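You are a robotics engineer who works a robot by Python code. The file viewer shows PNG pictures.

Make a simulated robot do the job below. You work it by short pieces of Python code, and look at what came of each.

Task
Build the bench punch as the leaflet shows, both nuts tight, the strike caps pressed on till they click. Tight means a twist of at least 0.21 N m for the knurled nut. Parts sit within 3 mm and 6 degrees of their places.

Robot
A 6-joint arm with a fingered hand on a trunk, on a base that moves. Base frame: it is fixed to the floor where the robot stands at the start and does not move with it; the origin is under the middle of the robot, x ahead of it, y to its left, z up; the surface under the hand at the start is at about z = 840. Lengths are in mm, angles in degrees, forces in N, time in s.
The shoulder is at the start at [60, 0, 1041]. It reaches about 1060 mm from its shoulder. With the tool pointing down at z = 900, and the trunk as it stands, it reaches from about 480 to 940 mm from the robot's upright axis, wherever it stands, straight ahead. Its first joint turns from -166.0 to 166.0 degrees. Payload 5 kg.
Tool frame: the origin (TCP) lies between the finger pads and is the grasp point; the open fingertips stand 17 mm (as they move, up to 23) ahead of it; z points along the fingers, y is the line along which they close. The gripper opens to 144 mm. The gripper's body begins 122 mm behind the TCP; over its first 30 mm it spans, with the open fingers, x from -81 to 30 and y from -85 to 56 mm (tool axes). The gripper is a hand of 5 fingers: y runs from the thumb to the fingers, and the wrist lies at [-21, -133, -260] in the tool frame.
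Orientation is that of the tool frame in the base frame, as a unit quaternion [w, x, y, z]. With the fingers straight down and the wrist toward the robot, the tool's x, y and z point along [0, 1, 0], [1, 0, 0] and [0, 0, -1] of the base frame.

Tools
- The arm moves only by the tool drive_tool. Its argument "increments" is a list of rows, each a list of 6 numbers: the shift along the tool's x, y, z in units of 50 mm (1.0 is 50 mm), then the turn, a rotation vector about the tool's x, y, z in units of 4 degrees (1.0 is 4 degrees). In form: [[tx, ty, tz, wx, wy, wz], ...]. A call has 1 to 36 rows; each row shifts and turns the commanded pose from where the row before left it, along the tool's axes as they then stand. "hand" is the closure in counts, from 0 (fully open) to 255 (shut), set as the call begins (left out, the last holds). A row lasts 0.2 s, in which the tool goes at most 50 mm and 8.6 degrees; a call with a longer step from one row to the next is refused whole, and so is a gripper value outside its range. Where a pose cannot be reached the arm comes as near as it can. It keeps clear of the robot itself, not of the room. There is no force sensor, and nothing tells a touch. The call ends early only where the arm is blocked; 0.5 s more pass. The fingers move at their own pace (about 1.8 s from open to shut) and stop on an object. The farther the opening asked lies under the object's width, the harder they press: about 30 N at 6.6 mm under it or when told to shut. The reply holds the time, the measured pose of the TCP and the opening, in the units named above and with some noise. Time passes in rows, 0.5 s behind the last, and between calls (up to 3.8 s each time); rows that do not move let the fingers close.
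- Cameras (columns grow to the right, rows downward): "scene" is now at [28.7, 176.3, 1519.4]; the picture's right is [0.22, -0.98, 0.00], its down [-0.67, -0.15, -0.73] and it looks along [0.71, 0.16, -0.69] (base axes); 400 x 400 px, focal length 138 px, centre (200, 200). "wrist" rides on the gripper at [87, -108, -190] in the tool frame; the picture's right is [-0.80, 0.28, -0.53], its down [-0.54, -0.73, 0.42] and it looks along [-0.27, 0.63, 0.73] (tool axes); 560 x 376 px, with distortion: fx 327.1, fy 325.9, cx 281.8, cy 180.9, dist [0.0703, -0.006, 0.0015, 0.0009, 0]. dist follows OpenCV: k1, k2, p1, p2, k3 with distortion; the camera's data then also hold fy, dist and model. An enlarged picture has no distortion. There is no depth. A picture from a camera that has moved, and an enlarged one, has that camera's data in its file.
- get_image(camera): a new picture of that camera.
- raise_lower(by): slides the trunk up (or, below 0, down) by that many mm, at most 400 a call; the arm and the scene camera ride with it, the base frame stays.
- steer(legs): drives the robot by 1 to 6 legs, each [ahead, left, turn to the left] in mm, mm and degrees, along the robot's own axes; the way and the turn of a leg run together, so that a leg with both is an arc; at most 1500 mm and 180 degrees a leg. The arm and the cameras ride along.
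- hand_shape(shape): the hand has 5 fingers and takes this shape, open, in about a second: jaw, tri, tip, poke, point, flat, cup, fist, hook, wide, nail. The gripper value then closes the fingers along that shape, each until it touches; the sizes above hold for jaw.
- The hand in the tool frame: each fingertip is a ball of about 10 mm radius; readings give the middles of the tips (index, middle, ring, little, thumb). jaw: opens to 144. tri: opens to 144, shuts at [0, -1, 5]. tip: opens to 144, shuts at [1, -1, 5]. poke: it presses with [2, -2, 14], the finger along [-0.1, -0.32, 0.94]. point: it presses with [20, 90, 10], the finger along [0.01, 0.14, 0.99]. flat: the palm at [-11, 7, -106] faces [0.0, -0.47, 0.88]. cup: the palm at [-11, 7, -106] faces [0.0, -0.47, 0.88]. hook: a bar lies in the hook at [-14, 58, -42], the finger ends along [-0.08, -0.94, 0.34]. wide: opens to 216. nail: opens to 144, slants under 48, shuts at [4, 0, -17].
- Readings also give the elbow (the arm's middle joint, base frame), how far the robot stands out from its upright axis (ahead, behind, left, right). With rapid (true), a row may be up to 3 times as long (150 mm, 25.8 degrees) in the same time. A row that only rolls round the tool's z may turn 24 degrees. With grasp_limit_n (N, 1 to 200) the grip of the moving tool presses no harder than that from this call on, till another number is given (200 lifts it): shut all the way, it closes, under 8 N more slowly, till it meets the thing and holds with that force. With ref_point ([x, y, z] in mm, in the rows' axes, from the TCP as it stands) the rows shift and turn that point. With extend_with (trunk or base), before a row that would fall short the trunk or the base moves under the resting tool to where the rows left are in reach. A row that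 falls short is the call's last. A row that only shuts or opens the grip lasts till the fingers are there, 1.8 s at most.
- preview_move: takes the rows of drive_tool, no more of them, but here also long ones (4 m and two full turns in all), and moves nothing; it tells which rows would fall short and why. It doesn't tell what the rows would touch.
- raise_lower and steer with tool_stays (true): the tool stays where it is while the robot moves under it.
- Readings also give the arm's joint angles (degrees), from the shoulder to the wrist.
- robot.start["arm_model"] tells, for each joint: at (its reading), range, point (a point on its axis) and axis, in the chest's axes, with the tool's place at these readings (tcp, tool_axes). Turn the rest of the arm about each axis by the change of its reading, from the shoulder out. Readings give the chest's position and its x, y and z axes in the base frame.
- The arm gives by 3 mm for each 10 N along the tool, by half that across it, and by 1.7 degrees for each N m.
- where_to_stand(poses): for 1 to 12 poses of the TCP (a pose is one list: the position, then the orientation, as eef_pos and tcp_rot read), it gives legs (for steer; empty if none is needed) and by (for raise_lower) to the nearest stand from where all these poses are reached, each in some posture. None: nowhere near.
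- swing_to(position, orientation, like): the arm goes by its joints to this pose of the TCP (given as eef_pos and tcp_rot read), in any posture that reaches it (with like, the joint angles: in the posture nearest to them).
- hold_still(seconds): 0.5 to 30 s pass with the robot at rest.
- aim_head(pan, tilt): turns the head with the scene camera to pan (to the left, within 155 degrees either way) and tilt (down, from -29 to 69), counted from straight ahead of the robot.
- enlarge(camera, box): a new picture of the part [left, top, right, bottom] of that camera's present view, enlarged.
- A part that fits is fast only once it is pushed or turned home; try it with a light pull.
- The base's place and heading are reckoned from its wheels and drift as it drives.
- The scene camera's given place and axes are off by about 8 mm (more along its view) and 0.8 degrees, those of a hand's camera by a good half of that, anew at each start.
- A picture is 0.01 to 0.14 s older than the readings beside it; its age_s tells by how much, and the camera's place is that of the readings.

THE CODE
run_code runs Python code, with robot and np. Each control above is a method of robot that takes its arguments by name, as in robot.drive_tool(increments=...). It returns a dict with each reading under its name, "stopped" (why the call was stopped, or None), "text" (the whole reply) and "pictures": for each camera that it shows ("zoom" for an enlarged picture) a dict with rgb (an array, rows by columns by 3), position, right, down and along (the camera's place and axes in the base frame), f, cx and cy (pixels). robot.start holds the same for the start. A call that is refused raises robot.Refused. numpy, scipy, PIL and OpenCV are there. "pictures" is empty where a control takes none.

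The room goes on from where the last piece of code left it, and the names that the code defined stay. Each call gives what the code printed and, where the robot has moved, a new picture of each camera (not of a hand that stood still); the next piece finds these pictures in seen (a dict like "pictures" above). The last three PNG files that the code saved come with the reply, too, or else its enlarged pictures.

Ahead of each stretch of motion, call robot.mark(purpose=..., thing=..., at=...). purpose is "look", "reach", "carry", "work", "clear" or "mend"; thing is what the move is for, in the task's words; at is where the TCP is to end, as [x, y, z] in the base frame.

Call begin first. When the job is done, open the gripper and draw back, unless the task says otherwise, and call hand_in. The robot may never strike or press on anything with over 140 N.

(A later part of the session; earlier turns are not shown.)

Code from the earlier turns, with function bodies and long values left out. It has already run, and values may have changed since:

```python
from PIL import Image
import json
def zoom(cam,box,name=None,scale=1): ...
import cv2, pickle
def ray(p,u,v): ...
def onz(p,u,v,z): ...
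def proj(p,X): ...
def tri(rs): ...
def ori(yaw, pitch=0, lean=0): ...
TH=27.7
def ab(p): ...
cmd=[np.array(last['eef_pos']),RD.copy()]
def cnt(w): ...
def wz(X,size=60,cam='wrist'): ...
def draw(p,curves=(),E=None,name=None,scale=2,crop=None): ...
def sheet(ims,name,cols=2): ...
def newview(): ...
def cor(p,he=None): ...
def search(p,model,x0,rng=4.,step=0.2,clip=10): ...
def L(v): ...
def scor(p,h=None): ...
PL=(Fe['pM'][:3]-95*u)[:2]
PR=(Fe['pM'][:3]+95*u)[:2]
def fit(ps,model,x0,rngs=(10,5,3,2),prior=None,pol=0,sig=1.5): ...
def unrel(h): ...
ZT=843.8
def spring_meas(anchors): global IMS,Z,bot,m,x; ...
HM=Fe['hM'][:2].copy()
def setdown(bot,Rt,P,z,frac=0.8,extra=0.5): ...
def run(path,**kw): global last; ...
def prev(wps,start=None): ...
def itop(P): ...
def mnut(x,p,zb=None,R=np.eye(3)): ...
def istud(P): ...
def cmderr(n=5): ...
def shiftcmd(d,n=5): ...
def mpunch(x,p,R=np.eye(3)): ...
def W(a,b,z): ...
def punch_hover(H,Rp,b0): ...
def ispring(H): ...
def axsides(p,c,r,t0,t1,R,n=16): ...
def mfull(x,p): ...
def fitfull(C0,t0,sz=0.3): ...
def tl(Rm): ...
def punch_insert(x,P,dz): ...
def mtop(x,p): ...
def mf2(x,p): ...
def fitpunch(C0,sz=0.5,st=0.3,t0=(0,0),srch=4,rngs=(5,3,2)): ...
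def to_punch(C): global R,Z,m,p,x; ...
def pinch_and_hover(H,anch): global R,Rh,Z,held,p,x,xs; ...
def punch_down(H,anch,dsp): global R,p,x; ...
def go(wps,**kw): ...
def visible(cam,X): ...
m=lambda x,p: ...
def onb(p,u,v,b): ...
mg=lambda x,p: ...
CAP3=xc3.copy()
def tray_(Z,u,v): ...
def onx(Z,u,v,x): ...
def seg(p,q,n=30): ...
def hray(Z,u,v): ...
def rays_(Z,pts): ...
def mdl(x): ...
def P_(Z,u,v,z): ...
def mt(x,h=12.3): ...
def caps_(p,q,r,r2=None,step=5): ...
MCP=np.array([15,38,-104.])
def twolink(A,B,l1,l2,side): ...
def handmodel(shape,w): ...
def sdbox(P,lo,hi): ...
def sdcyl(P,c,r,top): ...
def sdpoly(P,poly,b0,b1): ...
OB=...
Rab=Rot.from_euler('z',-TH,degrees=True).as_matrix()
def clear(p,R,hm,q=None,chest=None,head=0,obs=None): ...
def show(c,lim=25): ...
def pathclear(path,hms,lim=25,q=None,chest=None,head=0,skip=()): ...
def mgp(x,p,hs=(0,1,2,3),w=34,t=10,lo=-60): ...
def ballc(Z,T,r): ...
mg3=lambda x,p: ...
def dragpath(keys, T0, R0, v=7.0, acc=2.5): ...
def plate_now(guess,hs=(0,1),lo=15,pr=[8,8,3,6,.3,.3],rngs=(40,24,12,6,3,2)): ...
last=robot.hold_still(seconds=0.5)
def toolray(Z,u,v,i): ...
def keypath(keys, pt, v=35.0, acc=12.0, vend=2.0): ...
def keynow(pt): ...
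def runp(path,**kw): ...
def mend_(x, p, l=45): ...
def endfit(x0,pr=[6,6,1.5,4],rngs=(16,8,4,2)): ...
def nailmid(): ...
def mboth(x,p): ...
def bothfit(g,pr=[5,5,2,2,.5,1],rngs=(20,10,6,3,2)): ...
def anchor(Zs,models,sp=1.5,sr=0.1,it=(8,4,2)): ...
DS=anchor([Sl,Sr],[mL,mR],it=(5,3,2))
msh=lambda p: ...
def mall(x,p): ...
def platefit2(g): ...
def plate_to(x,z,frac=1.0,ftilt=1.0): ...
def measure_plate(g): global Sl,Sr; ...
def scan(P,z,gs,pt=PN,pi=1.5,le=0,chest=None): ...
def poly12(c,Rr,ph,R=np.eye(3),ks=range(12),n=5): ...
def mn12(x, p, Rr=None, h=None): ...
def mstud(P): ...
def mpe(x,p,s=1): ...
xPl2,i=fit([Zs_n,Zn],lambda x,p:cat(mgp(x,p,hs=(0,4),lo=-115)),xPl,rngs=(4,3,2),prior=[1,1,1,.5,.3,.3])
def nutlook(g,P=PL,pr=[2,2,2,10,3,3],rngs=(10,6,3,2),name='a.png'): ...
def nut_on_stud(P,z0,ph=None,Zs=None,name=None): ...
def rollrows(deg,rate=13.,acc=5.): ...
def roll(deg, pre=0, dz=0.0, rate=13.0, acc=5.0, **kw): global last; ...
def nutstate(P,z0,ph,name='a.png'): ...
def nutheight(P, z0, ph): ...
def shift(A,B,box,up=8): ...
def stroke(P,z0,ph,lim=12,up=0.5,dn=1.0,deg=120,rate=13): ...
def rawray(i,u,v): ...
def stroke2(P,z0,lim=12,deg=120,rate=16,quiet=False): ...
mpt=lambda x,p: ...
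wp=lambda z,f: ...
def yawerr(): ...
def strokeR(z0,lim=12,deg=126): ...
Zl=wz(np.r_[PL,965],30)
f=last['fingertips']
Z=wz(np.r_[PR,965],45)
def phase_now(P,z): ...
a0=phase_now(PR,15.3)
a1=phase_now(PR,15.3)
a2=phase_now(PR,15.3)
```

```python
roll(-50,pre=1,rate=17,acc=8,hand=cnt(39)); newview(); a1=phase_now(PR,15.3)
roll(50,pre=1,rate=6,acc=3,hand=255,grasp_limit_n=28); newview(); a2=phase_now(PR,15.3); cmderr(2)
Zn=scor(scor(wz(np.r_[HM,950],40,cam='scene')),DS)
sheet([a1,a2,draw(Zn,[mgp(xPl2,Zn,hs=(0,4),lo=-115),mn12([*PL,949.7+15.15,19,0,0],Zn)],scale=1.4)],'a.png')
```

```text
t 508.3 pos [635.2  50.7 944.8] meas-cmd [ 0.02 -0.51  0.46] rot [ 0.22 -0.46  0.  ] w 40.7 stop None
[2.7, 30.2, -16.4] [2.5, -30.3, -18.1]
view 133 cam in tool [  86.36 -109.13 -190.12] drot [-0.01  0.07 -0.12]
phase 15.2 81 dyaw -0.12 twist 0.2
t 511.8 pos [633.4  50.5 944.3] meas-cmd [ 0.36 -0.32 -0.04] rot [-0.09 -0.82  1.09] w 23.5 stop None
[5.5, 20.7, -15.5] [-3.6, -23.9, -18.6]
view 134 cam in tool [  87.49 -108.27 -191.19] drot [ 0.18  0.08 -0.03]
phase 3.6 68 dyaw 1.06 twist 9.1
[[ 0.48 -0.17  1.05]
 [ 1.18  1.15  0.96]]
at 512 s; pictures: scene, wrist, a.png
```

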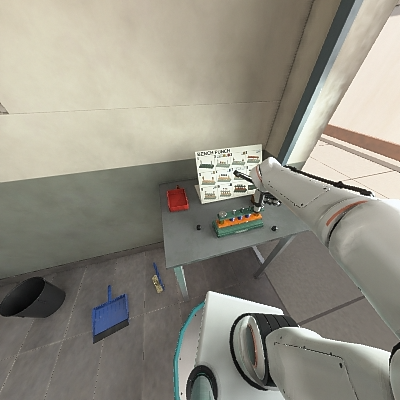

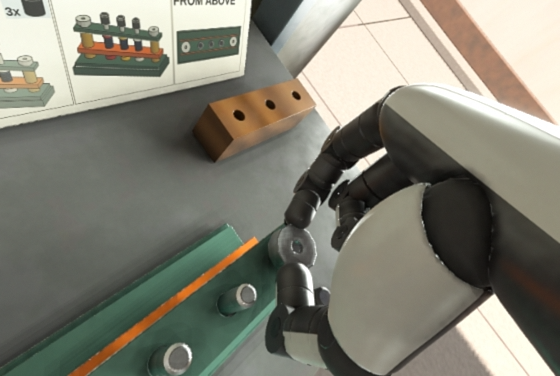

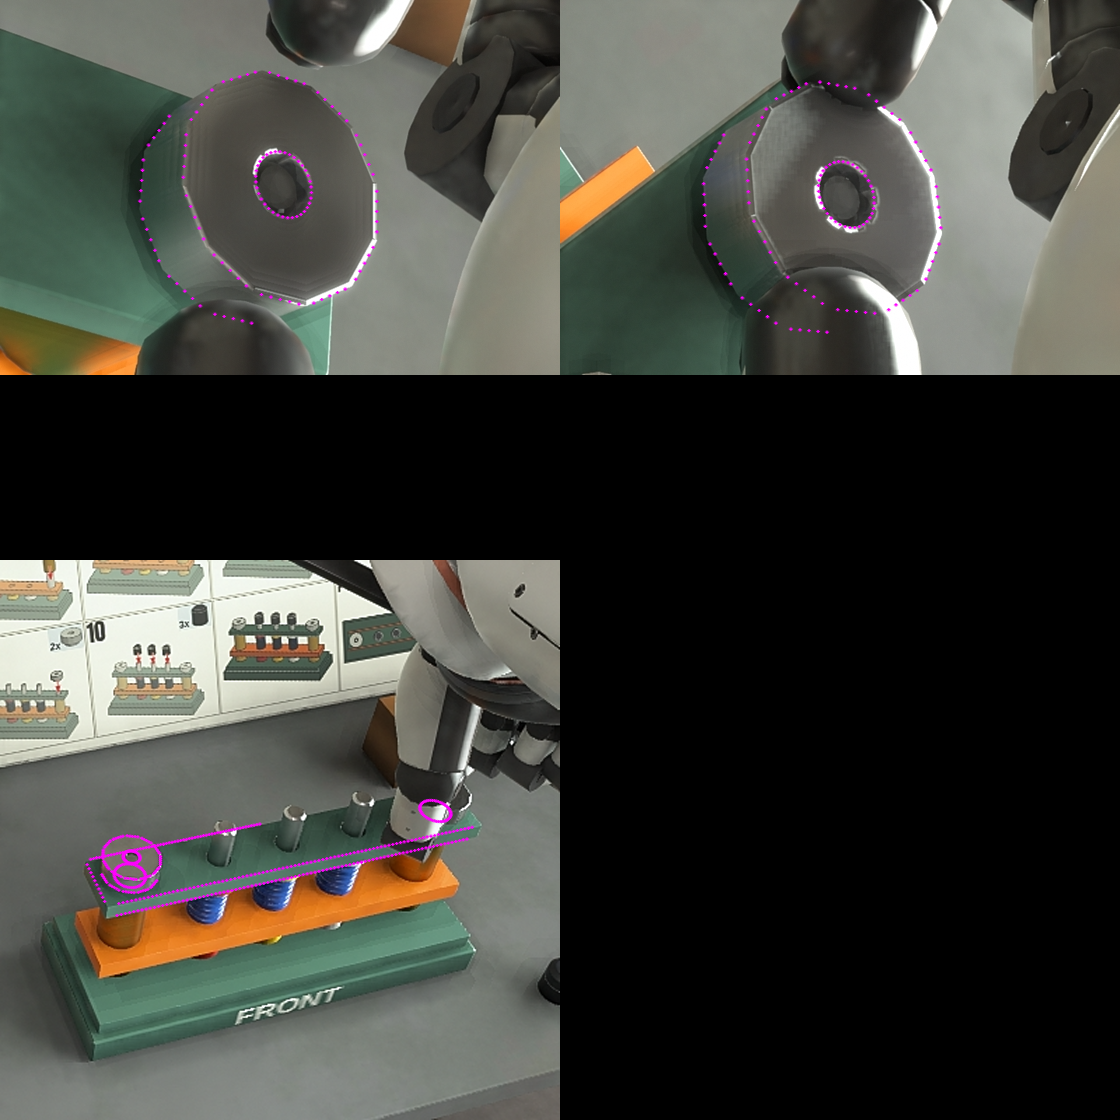

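```python
def handmodel2(shape,w,curl='open'):
    S=[];N=[]
    def add(n,l): S.extend(l); N.extend([n]*len(l))
    if shape=='nail':
        t=np.array([2.0,w/2+11.1,-16.5]); D=t+[-2,23,-11]; tt=np.array([1.7,-w/2-11.7,-18.5]); IP=tt+[-4,-30,-12]
    elif shape=='point':
        t=np.array([20,88.6,0.]); D=t+[0,-5,-24.5]; tt=np.array([0,-20,-28.]); IP=np.array([0,-48,-40.])
    else:
        t=np.array([1+8*w/144,w/2+10.5,5.]); k=w/144; D=t+[0,9-16*k,-24]; tt=np.array([0,-w/2-10.5,4.]); IP=tt+[-3,-22+26*k,-24-5*k]
    PIP=twolink(MCP,D,57.5,36.2,1)
    add('itip',[np.r_[t,9.3]]); add('index',caps_(t,D,9.3,10.5)[2:]+caps_(D,PIP,11,12.5)+caps_(PIP,MCP,12.5,15))
    TM=np.array([3,-58,-72.])
    add('ttip',[np.r_[tt,10]]); add('thumb',caps_(tt,IP,10,12)[2:]+caps_(IP,TM,14,16)+caps_(TM,[8,-45,-120],19,25))
    for x,dz,dy in ((-15,0,0),(-39,-8,-3),(-62,-18,-8)):
        add('curl',caps_([x,45+dy,-48+dz],[x,5+dy,-49+dz],12)+caps_([x,5+dy,-49+dz],[x+3,-6+dy,-68+dz],11)+caps_([x,45+dy,-48+dz],[x-2,40+dy,-104],12.5))
    for x in (12,-12,-36,-60):
        add('palm',caps_([x,34,-115],[-21+(x+21)*0.8,-45,-155],22,27,8))
    add('wrist',caps_([-21,-60,-165],[-21,-133,-260],40,48,10)+[np.array([-21,-133,-260,56.])])
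    add('cam',[np.array([90,-115,-198,22.])]+caps_([90,-115,-198],[10,-88,-195],11,11,8))
    return np.array(S),np.array(N)
OB['wall']=lambda P:1063.5-P[:,0]
def minclr(pa,Ra,hm,obs=('wall','bench','board','wedge','foot','spr2','side'),det=False):
    S,N=hm; P=pa+S[:,:3]@Ra.T; best=(1e9,'',''); out={}
    for k in obs:
        d=OB[k](P)-S[:,3]
        if k in('bench',): d=np.where(np.isin(N,['itip','ttip']),d+8,d)
        if k=='wall': d=np.where(np.isin(N,['itip','ttip']),d+4,d)
        i=d.argmin(); out[k]=(round(float(d[i]),1),str(N[i]))
        if d[i]<best[0]: best=(d[i],k,N[i])
    return out if det else best
from scipy.optimize import minimize
C3=np.array([1028,-279.])
def oriab(g,pi,le): return Rab@ori(TH+g,pi,le)
res=[]
rng=np.random.default_rng(0)
for shape,w,gp in (('tip',30,np.array([0.6,0,4.5])),('nail',30,np.array([2,0,-17.5]))):
    hm=handmodel2(shape,w)
    def sc(x):
        Ra=oriab(*x[:3]); h=np.clip(x[3],11,17); tilt=np.degrees(np.arcsin(abs(Ra[2,1])))
        return -minclr(np.r_[C3,ZT+h]-Ra@gp,Ra,hm)[0]+max(0,tilt-25)*2
    X=np.c_[rng.uniform(-180,180,2500),rng.uniform(-30,30,2500),rng.uniform(-90,90,2500),np.full(2500,15.)]; v=np.array([sc(x) for x in X])
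    for j in np.argsort(v)[:6]:
        s=minimize(sc,X[j],method='Nelder-Mead',options=dict(maxfev=300)); Ra=oriab(*s.x[:3]); pa=np.r_[C3,ZT+np.clip(s.x[3],11,17)]-Ra@gp
        print(shape,s.x.round(0),round(-s.fun,1),'tilt',round(np.degrees(np.arcsin(Ra[2,1]))),'wrist',(pa+Ra@[-21,-133,-260]).round(),show(minclr(pa,Ra,hm,det=True),8))
```

```text
tip [92. 16. 29. 16.] 0.9 tilt 14 wrist [ 947. -484. 1059.] {'wall': (1.4, 'curl'), 'bench': (6.1, 'thumb'), 'board': (1.0, 'wrist'), 'wedge': (0.9, 'palm')}
tip [91. 19. 29. 17.] 1.1 tilt 17 wrist [ 949. -492. 1051.] {'wall': (1.3, 'curl'), 'bench': (5.6, 'thumb'), 'board': (7.6, 'cam'), 'wedge': (1.1, 'palm')}
tip [91. 17. 29. 17.] 1.3 tilt 15 wrist [ 947. -485. 1058.] {'wall': (1.3, 'curl'), 'bench': (6.4, 'thumb'), 'board': (1.3, 'cam'), 'wedge': (1.3, 'palm')}
tip [91. 17. 29. 21.] 1.4 tilt 15 wrist [ 947. -485. 1058.] {'wall': (1.4, 'curl'), 'bench': (6.6, 'thumb'), 'board': (1.4, 'cam'), 'wedge': (1.4, 'palm')}
tip [90. 21. 29. 17.] 1.1 tilt 18 wrist [ 951. -500. 1044.] {'wall': (1.1, 'curl'), 'bench': (4.5, 'thumb'), 'wedge': (1.1, 'palm')}
tip [93. 16. 30. 17.] 0.9 tilt 14 wrist [ 950. -483. 1062.] {'wall': (1.3, 'curl'), 'bench': (7.2, 'thumb'), 'board': (1.7, 'wrist'), 'wedge': (0.9, 'palm')}
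nail [95. 13. 35. 17.] -3.0 tilt 11 wrist [ 946. -473. 1042.] {'wall': (-2.7, 'curl'), 'bench': (4.4, 'thumb'), 'board': (-3.0, 'wrist'), 'wedge': (-3.0, 'palm')}
nail [117.   3.  33.  25.] -3.3 tilt 3 wrist [ 999. -459. 1070.] {'wall': (-3.3, 'curl'), 'wedge': (-3.3, 'palm')}
nail [97. 12. 35. 17.] -2.9 tilt 10 wrist [ 949. -472. 1044.] {'wall': (-2.9, 'curl'), 'bench': (4.8, 'thumb'), 'board': (-2.9, 'wrist'), 'wedge': (-2.9, 'palm')}
nail [119.   1.  32.  17.] -3.3 tilt 1 wrist [ 999. -450. 1078.] {'wall': (-3.3, 'thumb'), 'wedge': (-3.3, 'palm')}
nail [92. 20. 35. 17.] -2.8 tilt 16 wrist [ 946. -488. 1024.] {'wall': (-2.8, 'curl'), 'bench': (0.0, 'thumb'), 'wedge': (-2.8, 'palm')}
nail [93. 15. 35. 16.] -2.8 tilt 12 wrist [ 943. -474. 1038.] {'wall': (-2.8, 'curl'), 'bench': (2.3, 'thumb'), 'board': (-2.8, 'wrist'), 'wedge': (-2.8, 'palm')}
at 512 s; pictures: none, as the robot has not moved
```

```python
import inspect
s=robot.get_image(camera='scene')['pictures']['scene']
Image.fromarray(s['rgb']).resize((1000,1000),Image.LANCZOS).save('s.png')
w=robot.get_image(camera='wrist')['pictures']['wrist']
Image.fromarray(w['rgb']).resize((1120,752),Image.LANCZOS).save('w.png')
import os
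print(sorted(os.listdir('.')))
print(robot.start.keys())
print(robot.start['arm_model'])
```

```text
['.link', '.mark', '.new', '.shown', 'a.png', 'b.png', 'c.png', 'now.json', 'pics', 'printed.txt', 's.png', 'w.png', 'z1.png', 'z2.png', 'z3.png', 'z4.png', 'z5.png']
dict_keys(['stopped', 'text', 'time_s', 'eef_pos', 'tcp_rot', 'width', 'shape', 'fingertips', 'joint angles', 'elbow', 'trunk travel left (down, up)', 'robot x, y, heading', 'stands out', 'chest position', 'chest axes', 'head pan, tilt', 'pictures', 'arm_model'])
{'at': [-12.02, -17.29, 0.0, 114.16, -24.43, 55.02, 1.78], 'range': [[-164.0, 164.0], [-84.0, 118.0], [0.0, 0.0], [2.0, 147.0], [-164.0, 164.0], [-164.0, 164.0], [-172.0, 172.0]], 'point': [[59.7, -0.5, -171.4], [59.6, -0.6, 0.3], [28.7, -7.2, 101.6], [-6.8, -14.9, 349.6], [125.3, 13.2, 372.8], [396.2, 70.9, 339.6], [438.3, 71.0, 283.7]], 'axis': [[0.0004, 0.0006, -1.0], [-0.2083, 0.9781, 0.0005], [0.0, 0.0, 0.0], [-0.2083, 0.9781, 0.0005], [0.9711, 0.2069, -0.1192], [0.2797, 0.8658, -0.4149], [0.6021, 0.0006, -0.7984]], 'slides': [False, False, False, False, False, False, False], 'tcp': [529.6, 92.4, 79.4], 'tool_axes': [[0.0, 1.0, 0.0007], [1.0, 0.0, 0.0004], [0.0004, 0.0007, -1.0]]}
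at 512 s; pictures: s.png, w.png
```

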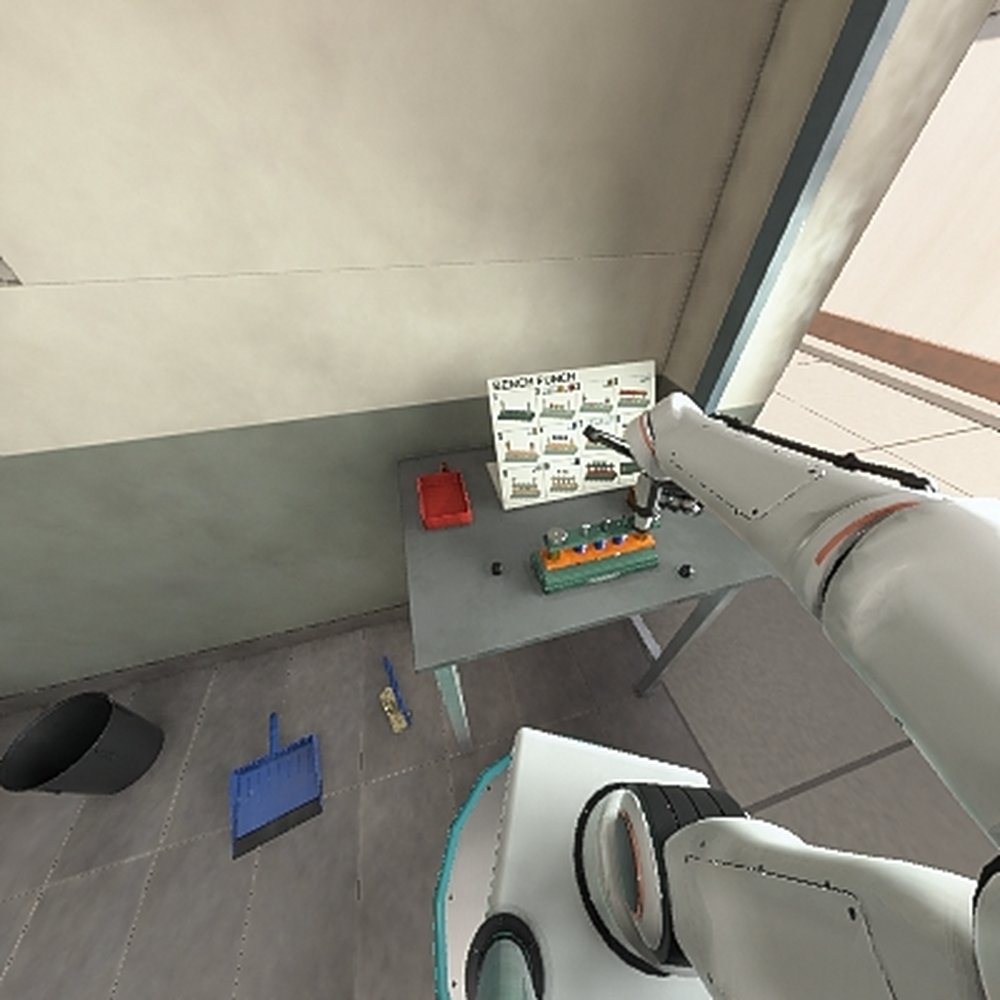

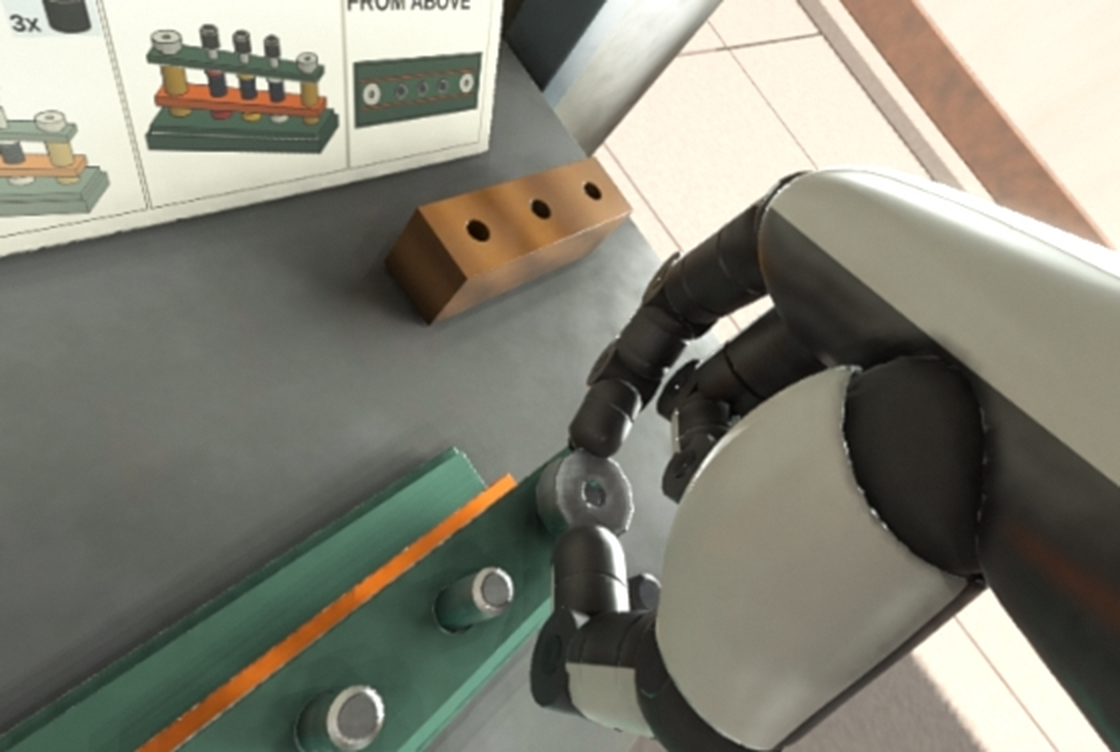

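```python
print(CAP3, ab(CAP3), C3, MCP)
for nm in ['Zb','Zc','Zf','Za','Zd']:
    z=globals()[nm]
    if isinstance(z,dict): print(nm,z['rgb'].shape,ab(z['position']))
```

```text
[1040.16  230.69] [1028.19 -279.26] [1028. -279.] [  15.   38. -104.]
Zb (400, 400, 3) [ 209.89  149.06 1432.99]
Zc (375, 560, 3) [ 827.38  313.51 1114.13]
Zf (400, 400, 3) [ 209.89  149.06 1432.99]
Za (375, 560, 3) [ 832.37  348.04 1017.98]
Zd (400, 400, 3) [ 209.89  149.06 1432.99]
at 512 s; pictures: none, as the robot has not moved
```

```python
ims=[]
for nm in ['Zc','Za','Z3','Z4','Ze','Zg','Zh','Zi','Zj','Zk']:
    z=globals()[nm]
    if isinstance(z,dict): print(nm,z['rgb'].shape,ab(z['position'])); ims.append(z['rgb'])
sheet(ims,'a.png',3)
import glob
fs=sorted(glob.glob('pics/*_wrist.json'),key=lambda f:int(os.path.basename(f).split('_')[0]))
for f in fs:
    j=json.load(open(f))
    p=ab(j['position'])
    if p[0]>700 and p[1]>150: print(f,p.round())
```

```text
Zc (375, 560, 3) [ 827.38  313.51 1114.13]
Za (375, 560, 3) [ 832.37  348.04 1017.98]
Z3 (375, 560, 3) [ 824.03  314.28 1115.3 ]
Z4 (375, 560, 3) [ 824.03  314.28 1115.3 ]
Ze (375, 560, 3) [ 827.38  313.51 1114.13]
Zg (375, 560, 3) [ 827.38  313.51 1114.13]
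Zh (375, 560, 3) [ 827.38  313.51 1114.13]
Zi (375, 560, 3) [ 827.38  313.51 1114.13]
Zj (375, 560, 3) [ 827.38  313.51 1114.13]
Zk (375, 560, 3) [ 956.77  257.88 1076.01]
pics/250_wrist.json [ 919.  303. 1105.]
pics/254_wrist.json [ 919.  303. 1105.]
pics/261_wrist.json [ 919.  303. 1050.]
pics/264_wrist.json [ 919.  303. 1050.]
pics/671_wrist.json [ 824.  314. 1115.]
pics/675_wrist.json [ 824.  314. 1115.]
pics/685_wrist.json [ 824.  314. 1115.]
pics/702_wrist.json [ 824.  314. 1115.]
pics/705_wrist.json [ 886.  174. 1072.]
pics/708_wrist.json [ 886.  174. 1072.]
pics/714_wrist.json [ 889.  182. 1048.]
pics/718_wrist.json [ 889.  181. 1048.]
pics/720_wrist.json [ 862.  226. 1047.]
pics/724_wrist.json [ 860.  226. 1048.]
pics/728_wrist.json [ 861.  226. 1048.]
pics/731_wrist.json [ 861.  226. 1048.]
pics/736_wrist.json [ 861.  226. 1048.]
pics/738_wrist.json [ 861.  226. 1048.]
pics/741_wrist.json [ 918.  346. 1030.]
pics/746_wrist.json [ 918.  346. 1030.]
pics/751_wrist.json [ 915.  346. 1010.]
pics/756_wrist.json [ 915.  345. 1010.]
pics/759_wrist.json [ 867.  426. 1006.]
pics/765_wrist.json [ 867.  426. 1006.]
pics/769_wrist.json [ 907.  366. 1036.]
pics/774_wrist.json [ 907.  366. 1036.]
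pics/778_wrist.json [ 945.  284. 1087.]
pics/781_wrist.json [ 945.  284. 1087.]
pics/784_wrist.json [ 944.  286. 1060.]
pics/787_wrist.json [ 944.  286. 1060.]
pics/790_wrist.json [ 925.  316. 1059.]
pics/793_wrist.json [ 925.  316. 1059.]
pics/796_wrist.json [ 914.  350. 1059.]
pics/799_wrist.json [ 914.  350. 1059.]
pics/803_wrist.json [ 954.  258. 1077.]
pics/808_wrist.json [ 954.  258. 1077.]
pics/814_wrist.json [ 944.  296. 1068.]
pics/818_wrist.json [ 944.  296. 1068.]
pics/823_wrist.json [ 836.  279. 1039.]
pics/826_wrist.json [ 836.  279. 1039.]
pics/830_wrist.json [ 844.  280. 1019.]
pics/834_wrist.json [ 844.  280. 1019.]
pics/838_wrist.json [ 831.  345. 1019.]
pics/843_wrist.json [ 831.  345. 1019.]
pics/848_wrist.json [ 827.  373. 1020.]
pics/853_wrist.json [ 827.  373. 1020.]
pics/857_wrist.json [ 844.  270. 1030.]
pics/862_wrist.json [ 844.  270. 1030.]
pics/868_wrist.json [ 848.  271. 1031.]
pics/873_wrist.json [ 848.  271. 1031.]
pics/876_wrist.json [ 848.  271. 1031.]
at 512 s; pictures: a.png
```

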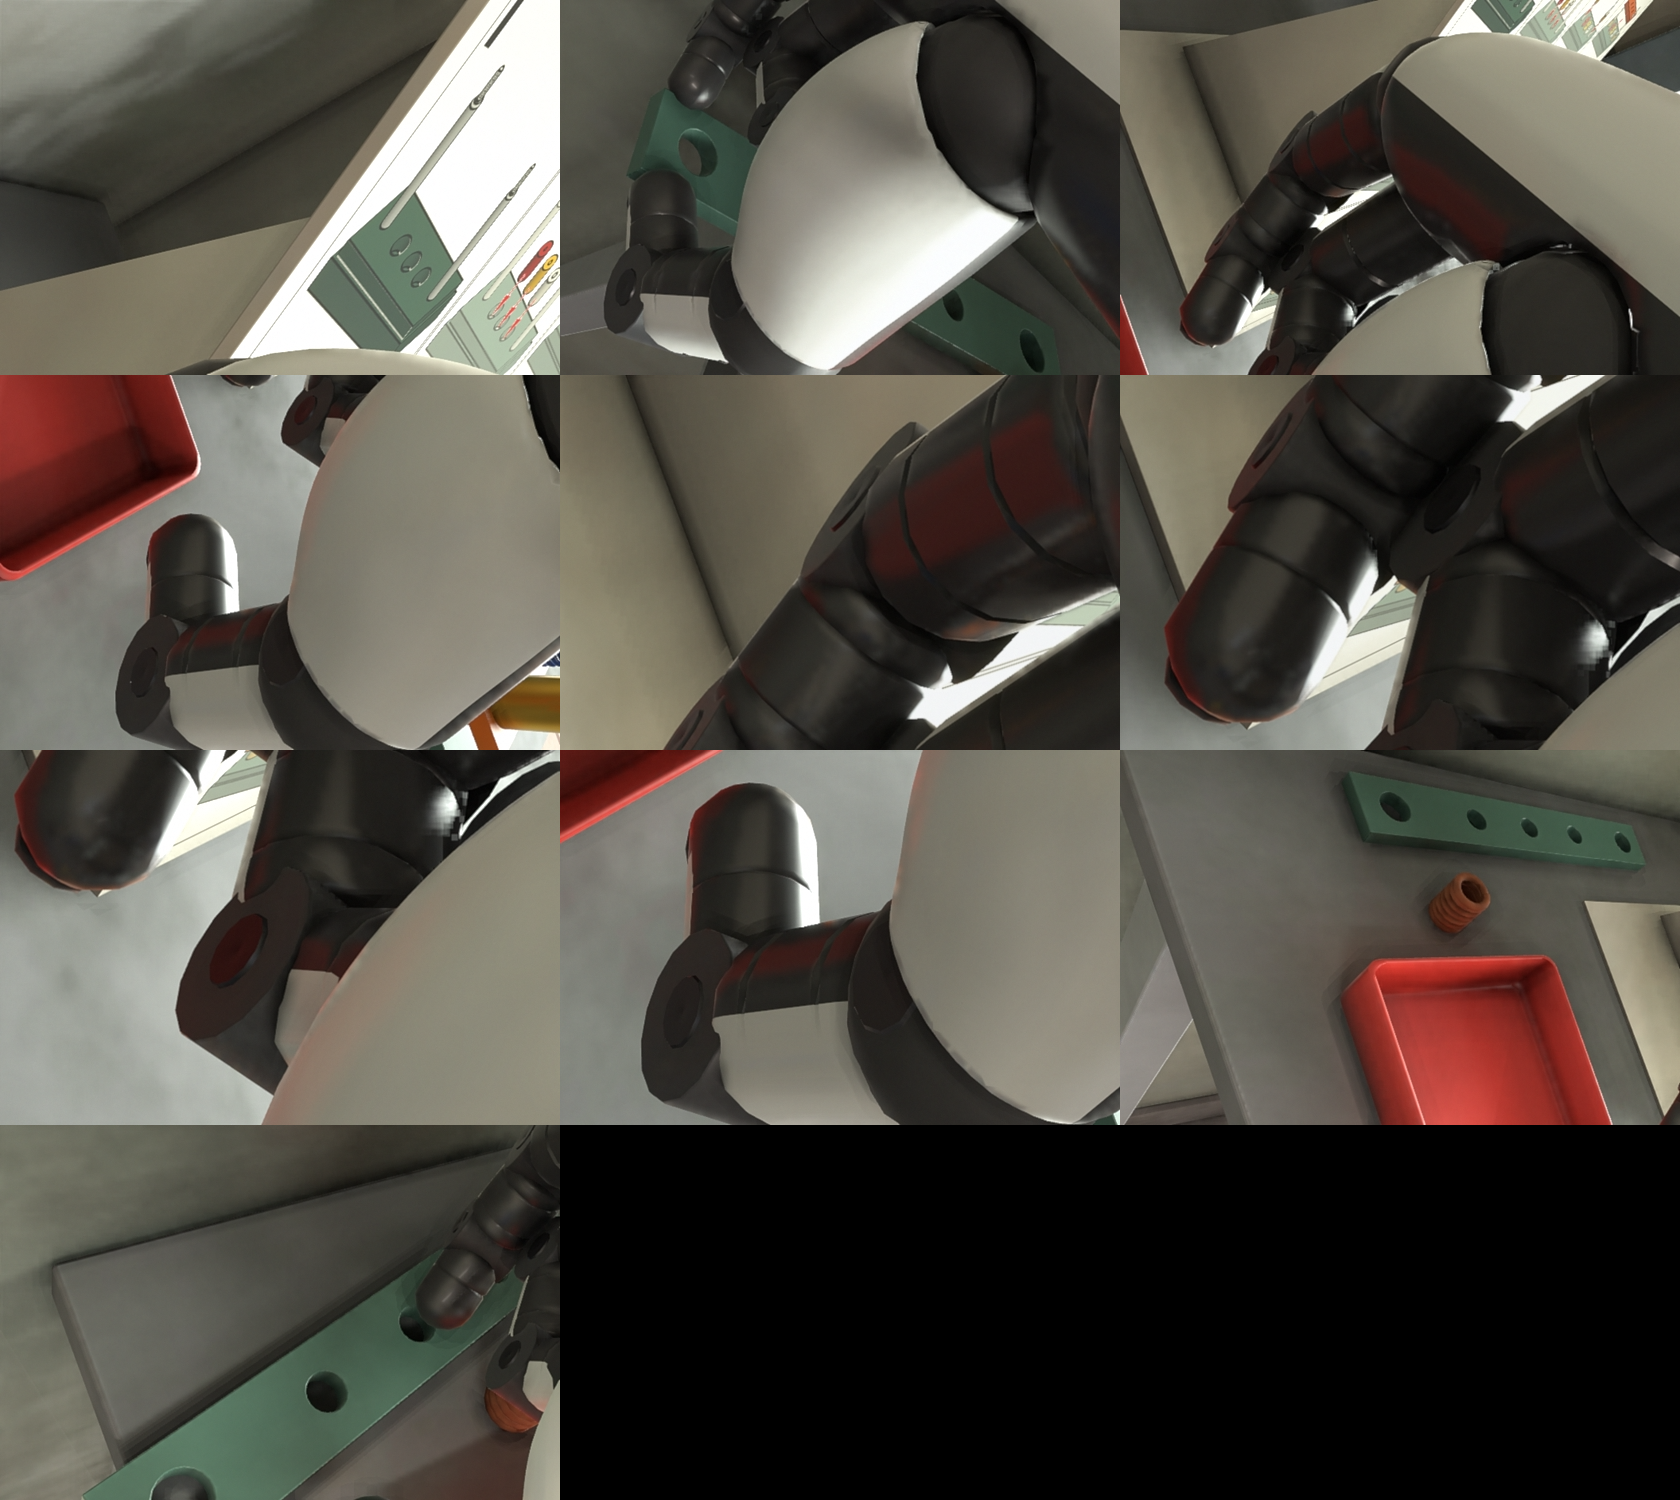

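```python
def loadpic(n):
    f=glob.glob('pics/%03d_*.json'%n)
    out={}
    for ff in f:
        j=json.load(open(ff)); j['rgb']=np.array(Image.open(ff.replace('.json','.png')).convert('RGB'))
        out[os.path.basename(ff).split('_')[1][:-5]]=j
    return out
def gam(im,g=0.6): return (255*(im/255.)**g).astype(np.uint8)
ims=[gam(loadpic(n)['wrist']['rgb']) for n in (250,261,671,705,741,759,778,803,823)]
sheet(ims,'a.png',3)
print(loadpic(250)['wrist'].keys())
```

```text
dict_keys(['position', 'right', 'down', 'along', 'f', 'cx', 'cy', 'fy', 'dist', 'model', 'age_s', 'rgb'])
at 512 s; pictures: a.png
```

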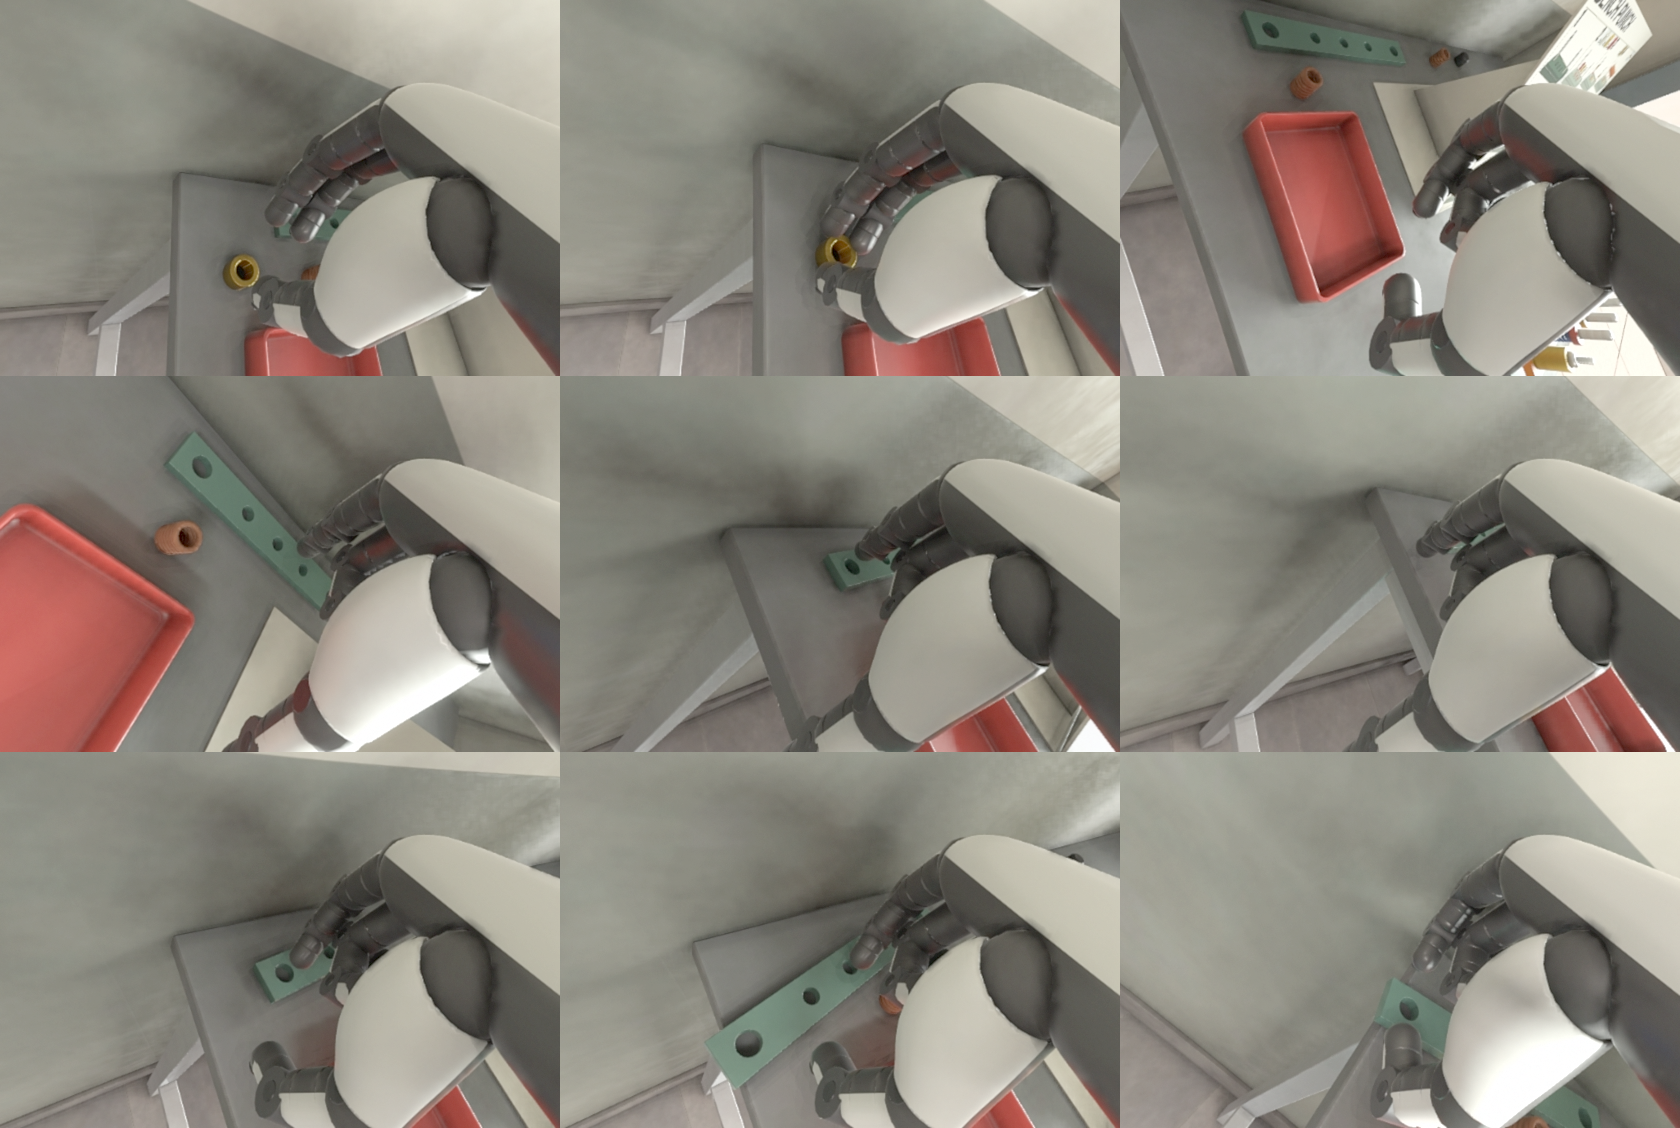

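```python
fs=sorted(glob.glob('pics/*_scene.json'),key=lambda f:int(os.path.basename(f).split('_')[0]))
lastp=None; sel=[]
for f in fs:
    j=json.load(open(f)); p=np.r_[ab(j['position']),100*np.array(j['along'])]
    if lastp is None or np.linalg.norm(p-lastp)>8: print(f,p.round()); lastp=p; sel.append(int(os.path.basename(f).split('_')[0]))
ims=[cv2.resize(gam(loadpic(n)['scene']['rgb'],0.8),(800,800),interpolation=cv2.INTER_CUBIC) for n in sel[:4]]
sheet(ims,'a.png',2)
```

```text
pics/000_scene.json [ 107.  143. 1519.   71.   16.  -69.]
pics/028_scene.json [ 222.  144. 1362.   71.   16.  -69.]
pics/242_scene.json [ 222.  143. 1430.   71.   16.  -69.]
at 512 s; pictures: a.png
```

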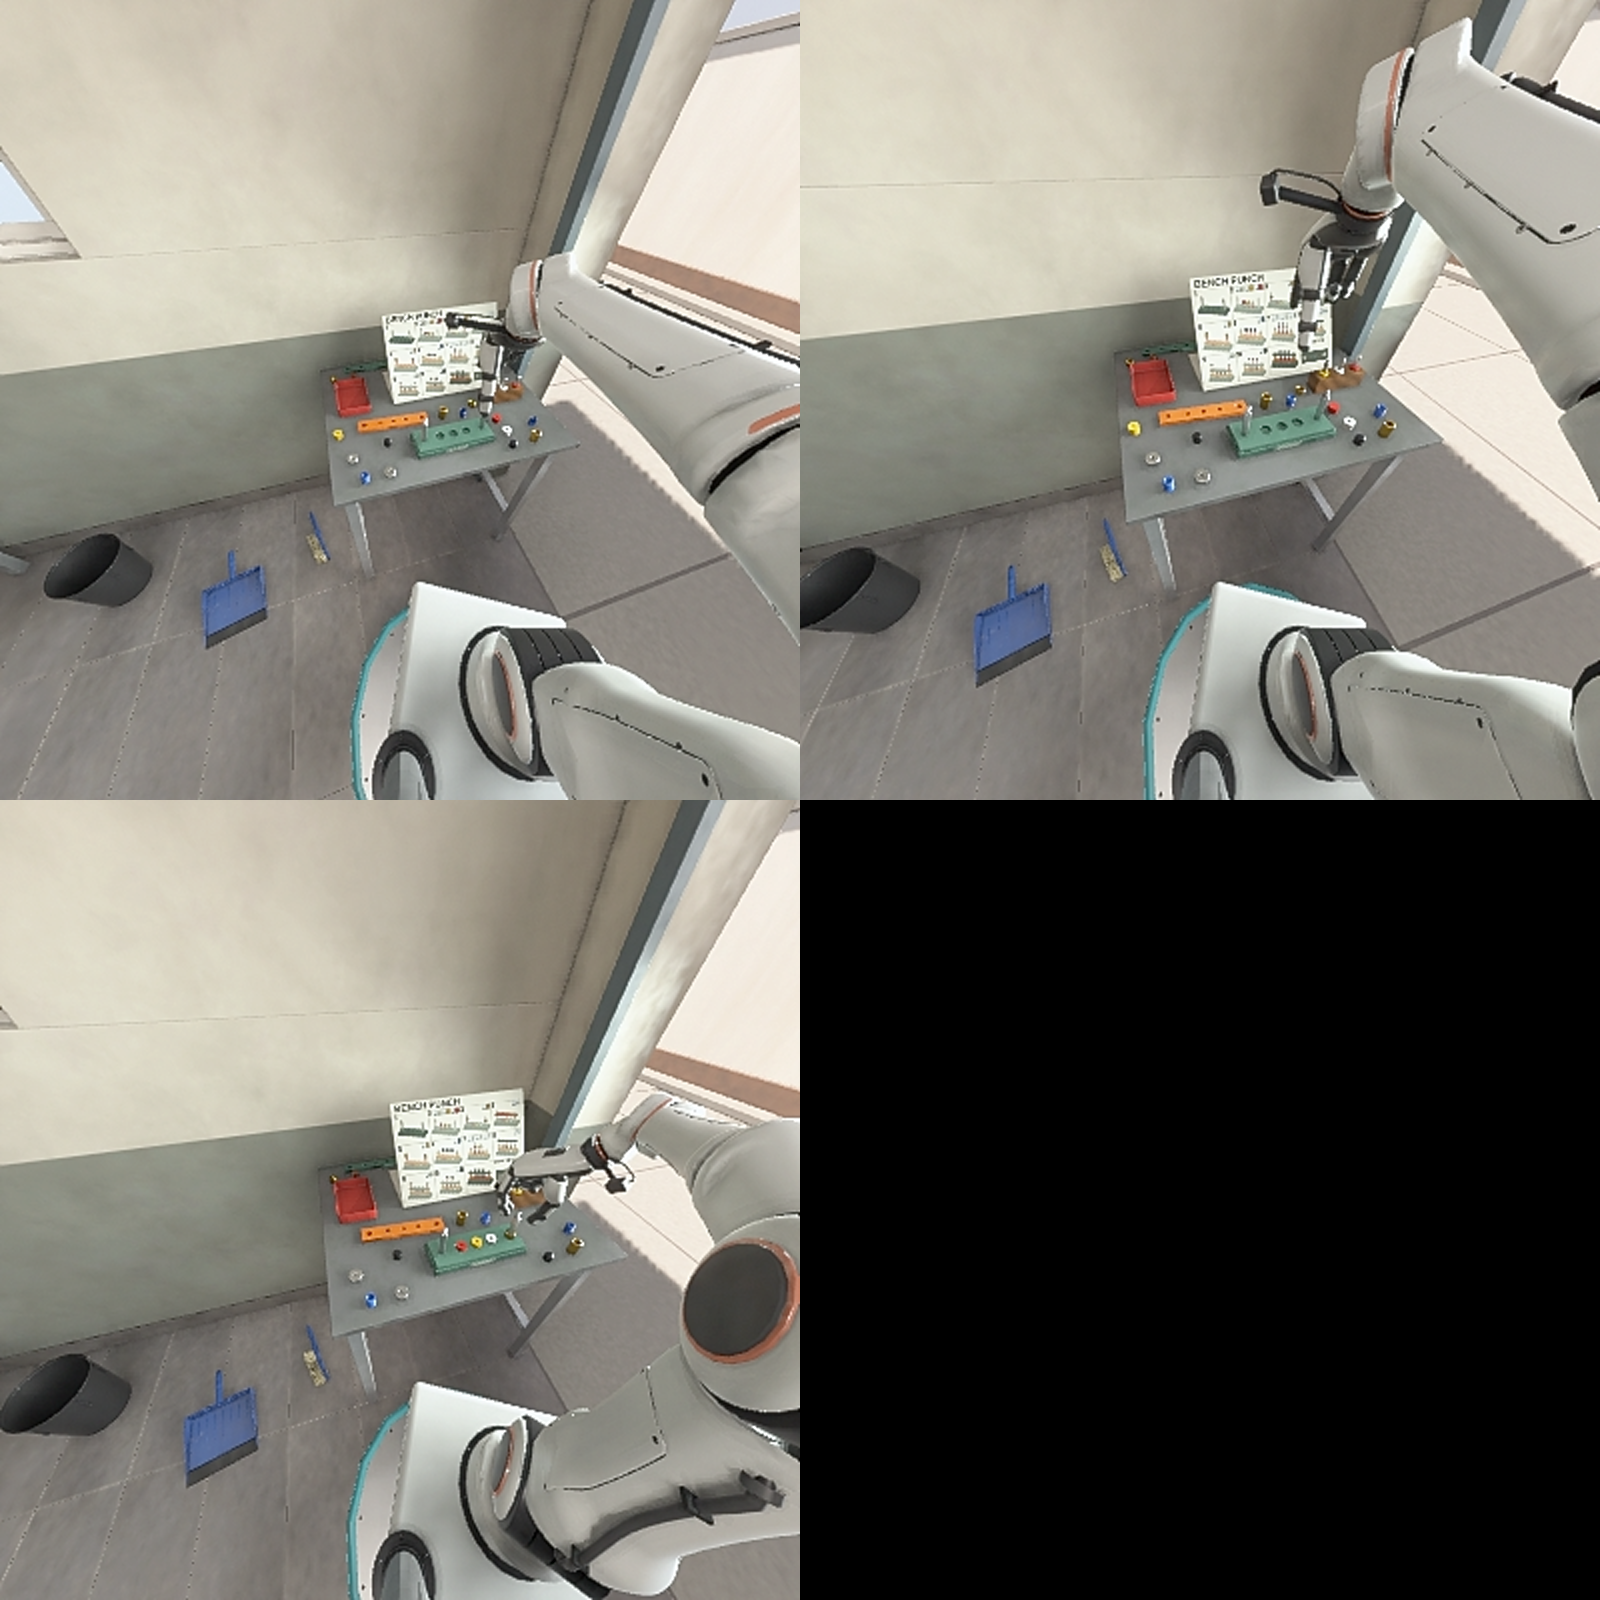

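```python
Zd1=scor(zoom('scene',[240,90,340,190]))
Zd2=cor(zoom('wrist',[220,0,400,120]))
Image.fromarray(cv2.resize(gam(Zd1['rgb'],0.8),(1000,1000),interpolation=cv2.INTER_CUBIC)).save('a.png')
Image.fromarray(cv2.resize(gam(Zd2['rgb'],0.7),None,fx=2,fy=2,interpolation=cv2.INTER_CUBIC)).save('b.png')
Zd3=scor(zoom('scene',[150,200,330,380]))
Image.fromarray(cv2.resize(gam(Zd3['rgb'],0.8),(1000,1000),interpolation=cv2.INTER_CUBIC)).save('c.png')
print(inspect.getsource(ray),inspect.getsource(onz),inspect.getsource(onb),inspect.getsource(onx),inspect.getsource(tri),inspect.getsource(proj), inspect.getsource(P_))
```

```text
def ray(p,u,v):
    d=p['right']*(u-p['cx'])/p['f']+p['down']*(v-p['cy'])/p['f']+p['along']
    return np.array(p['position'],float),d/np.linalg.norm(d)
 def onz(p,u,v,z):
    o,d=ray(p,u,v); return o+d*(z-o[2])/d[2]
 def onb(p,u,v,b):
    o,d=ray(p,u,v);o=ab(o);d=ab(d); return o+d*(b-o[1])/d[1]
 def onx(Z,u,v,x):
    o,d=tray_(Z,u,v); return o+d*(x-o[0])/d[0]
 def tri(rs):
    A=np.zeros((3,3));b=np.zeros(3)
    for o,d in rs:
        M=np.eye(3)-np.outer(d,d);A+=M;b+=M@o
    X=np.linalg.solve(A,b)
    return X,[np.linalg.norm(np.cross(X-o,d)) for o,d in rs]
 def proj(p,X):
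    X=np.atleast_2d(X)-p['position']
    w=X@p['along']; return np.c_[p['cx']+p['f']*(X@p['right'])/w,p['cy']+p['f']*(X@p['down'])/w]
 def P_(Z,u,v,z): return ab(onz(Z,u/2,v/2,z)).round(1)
at 512 s; pictures: a.png, b.png, c.png
```

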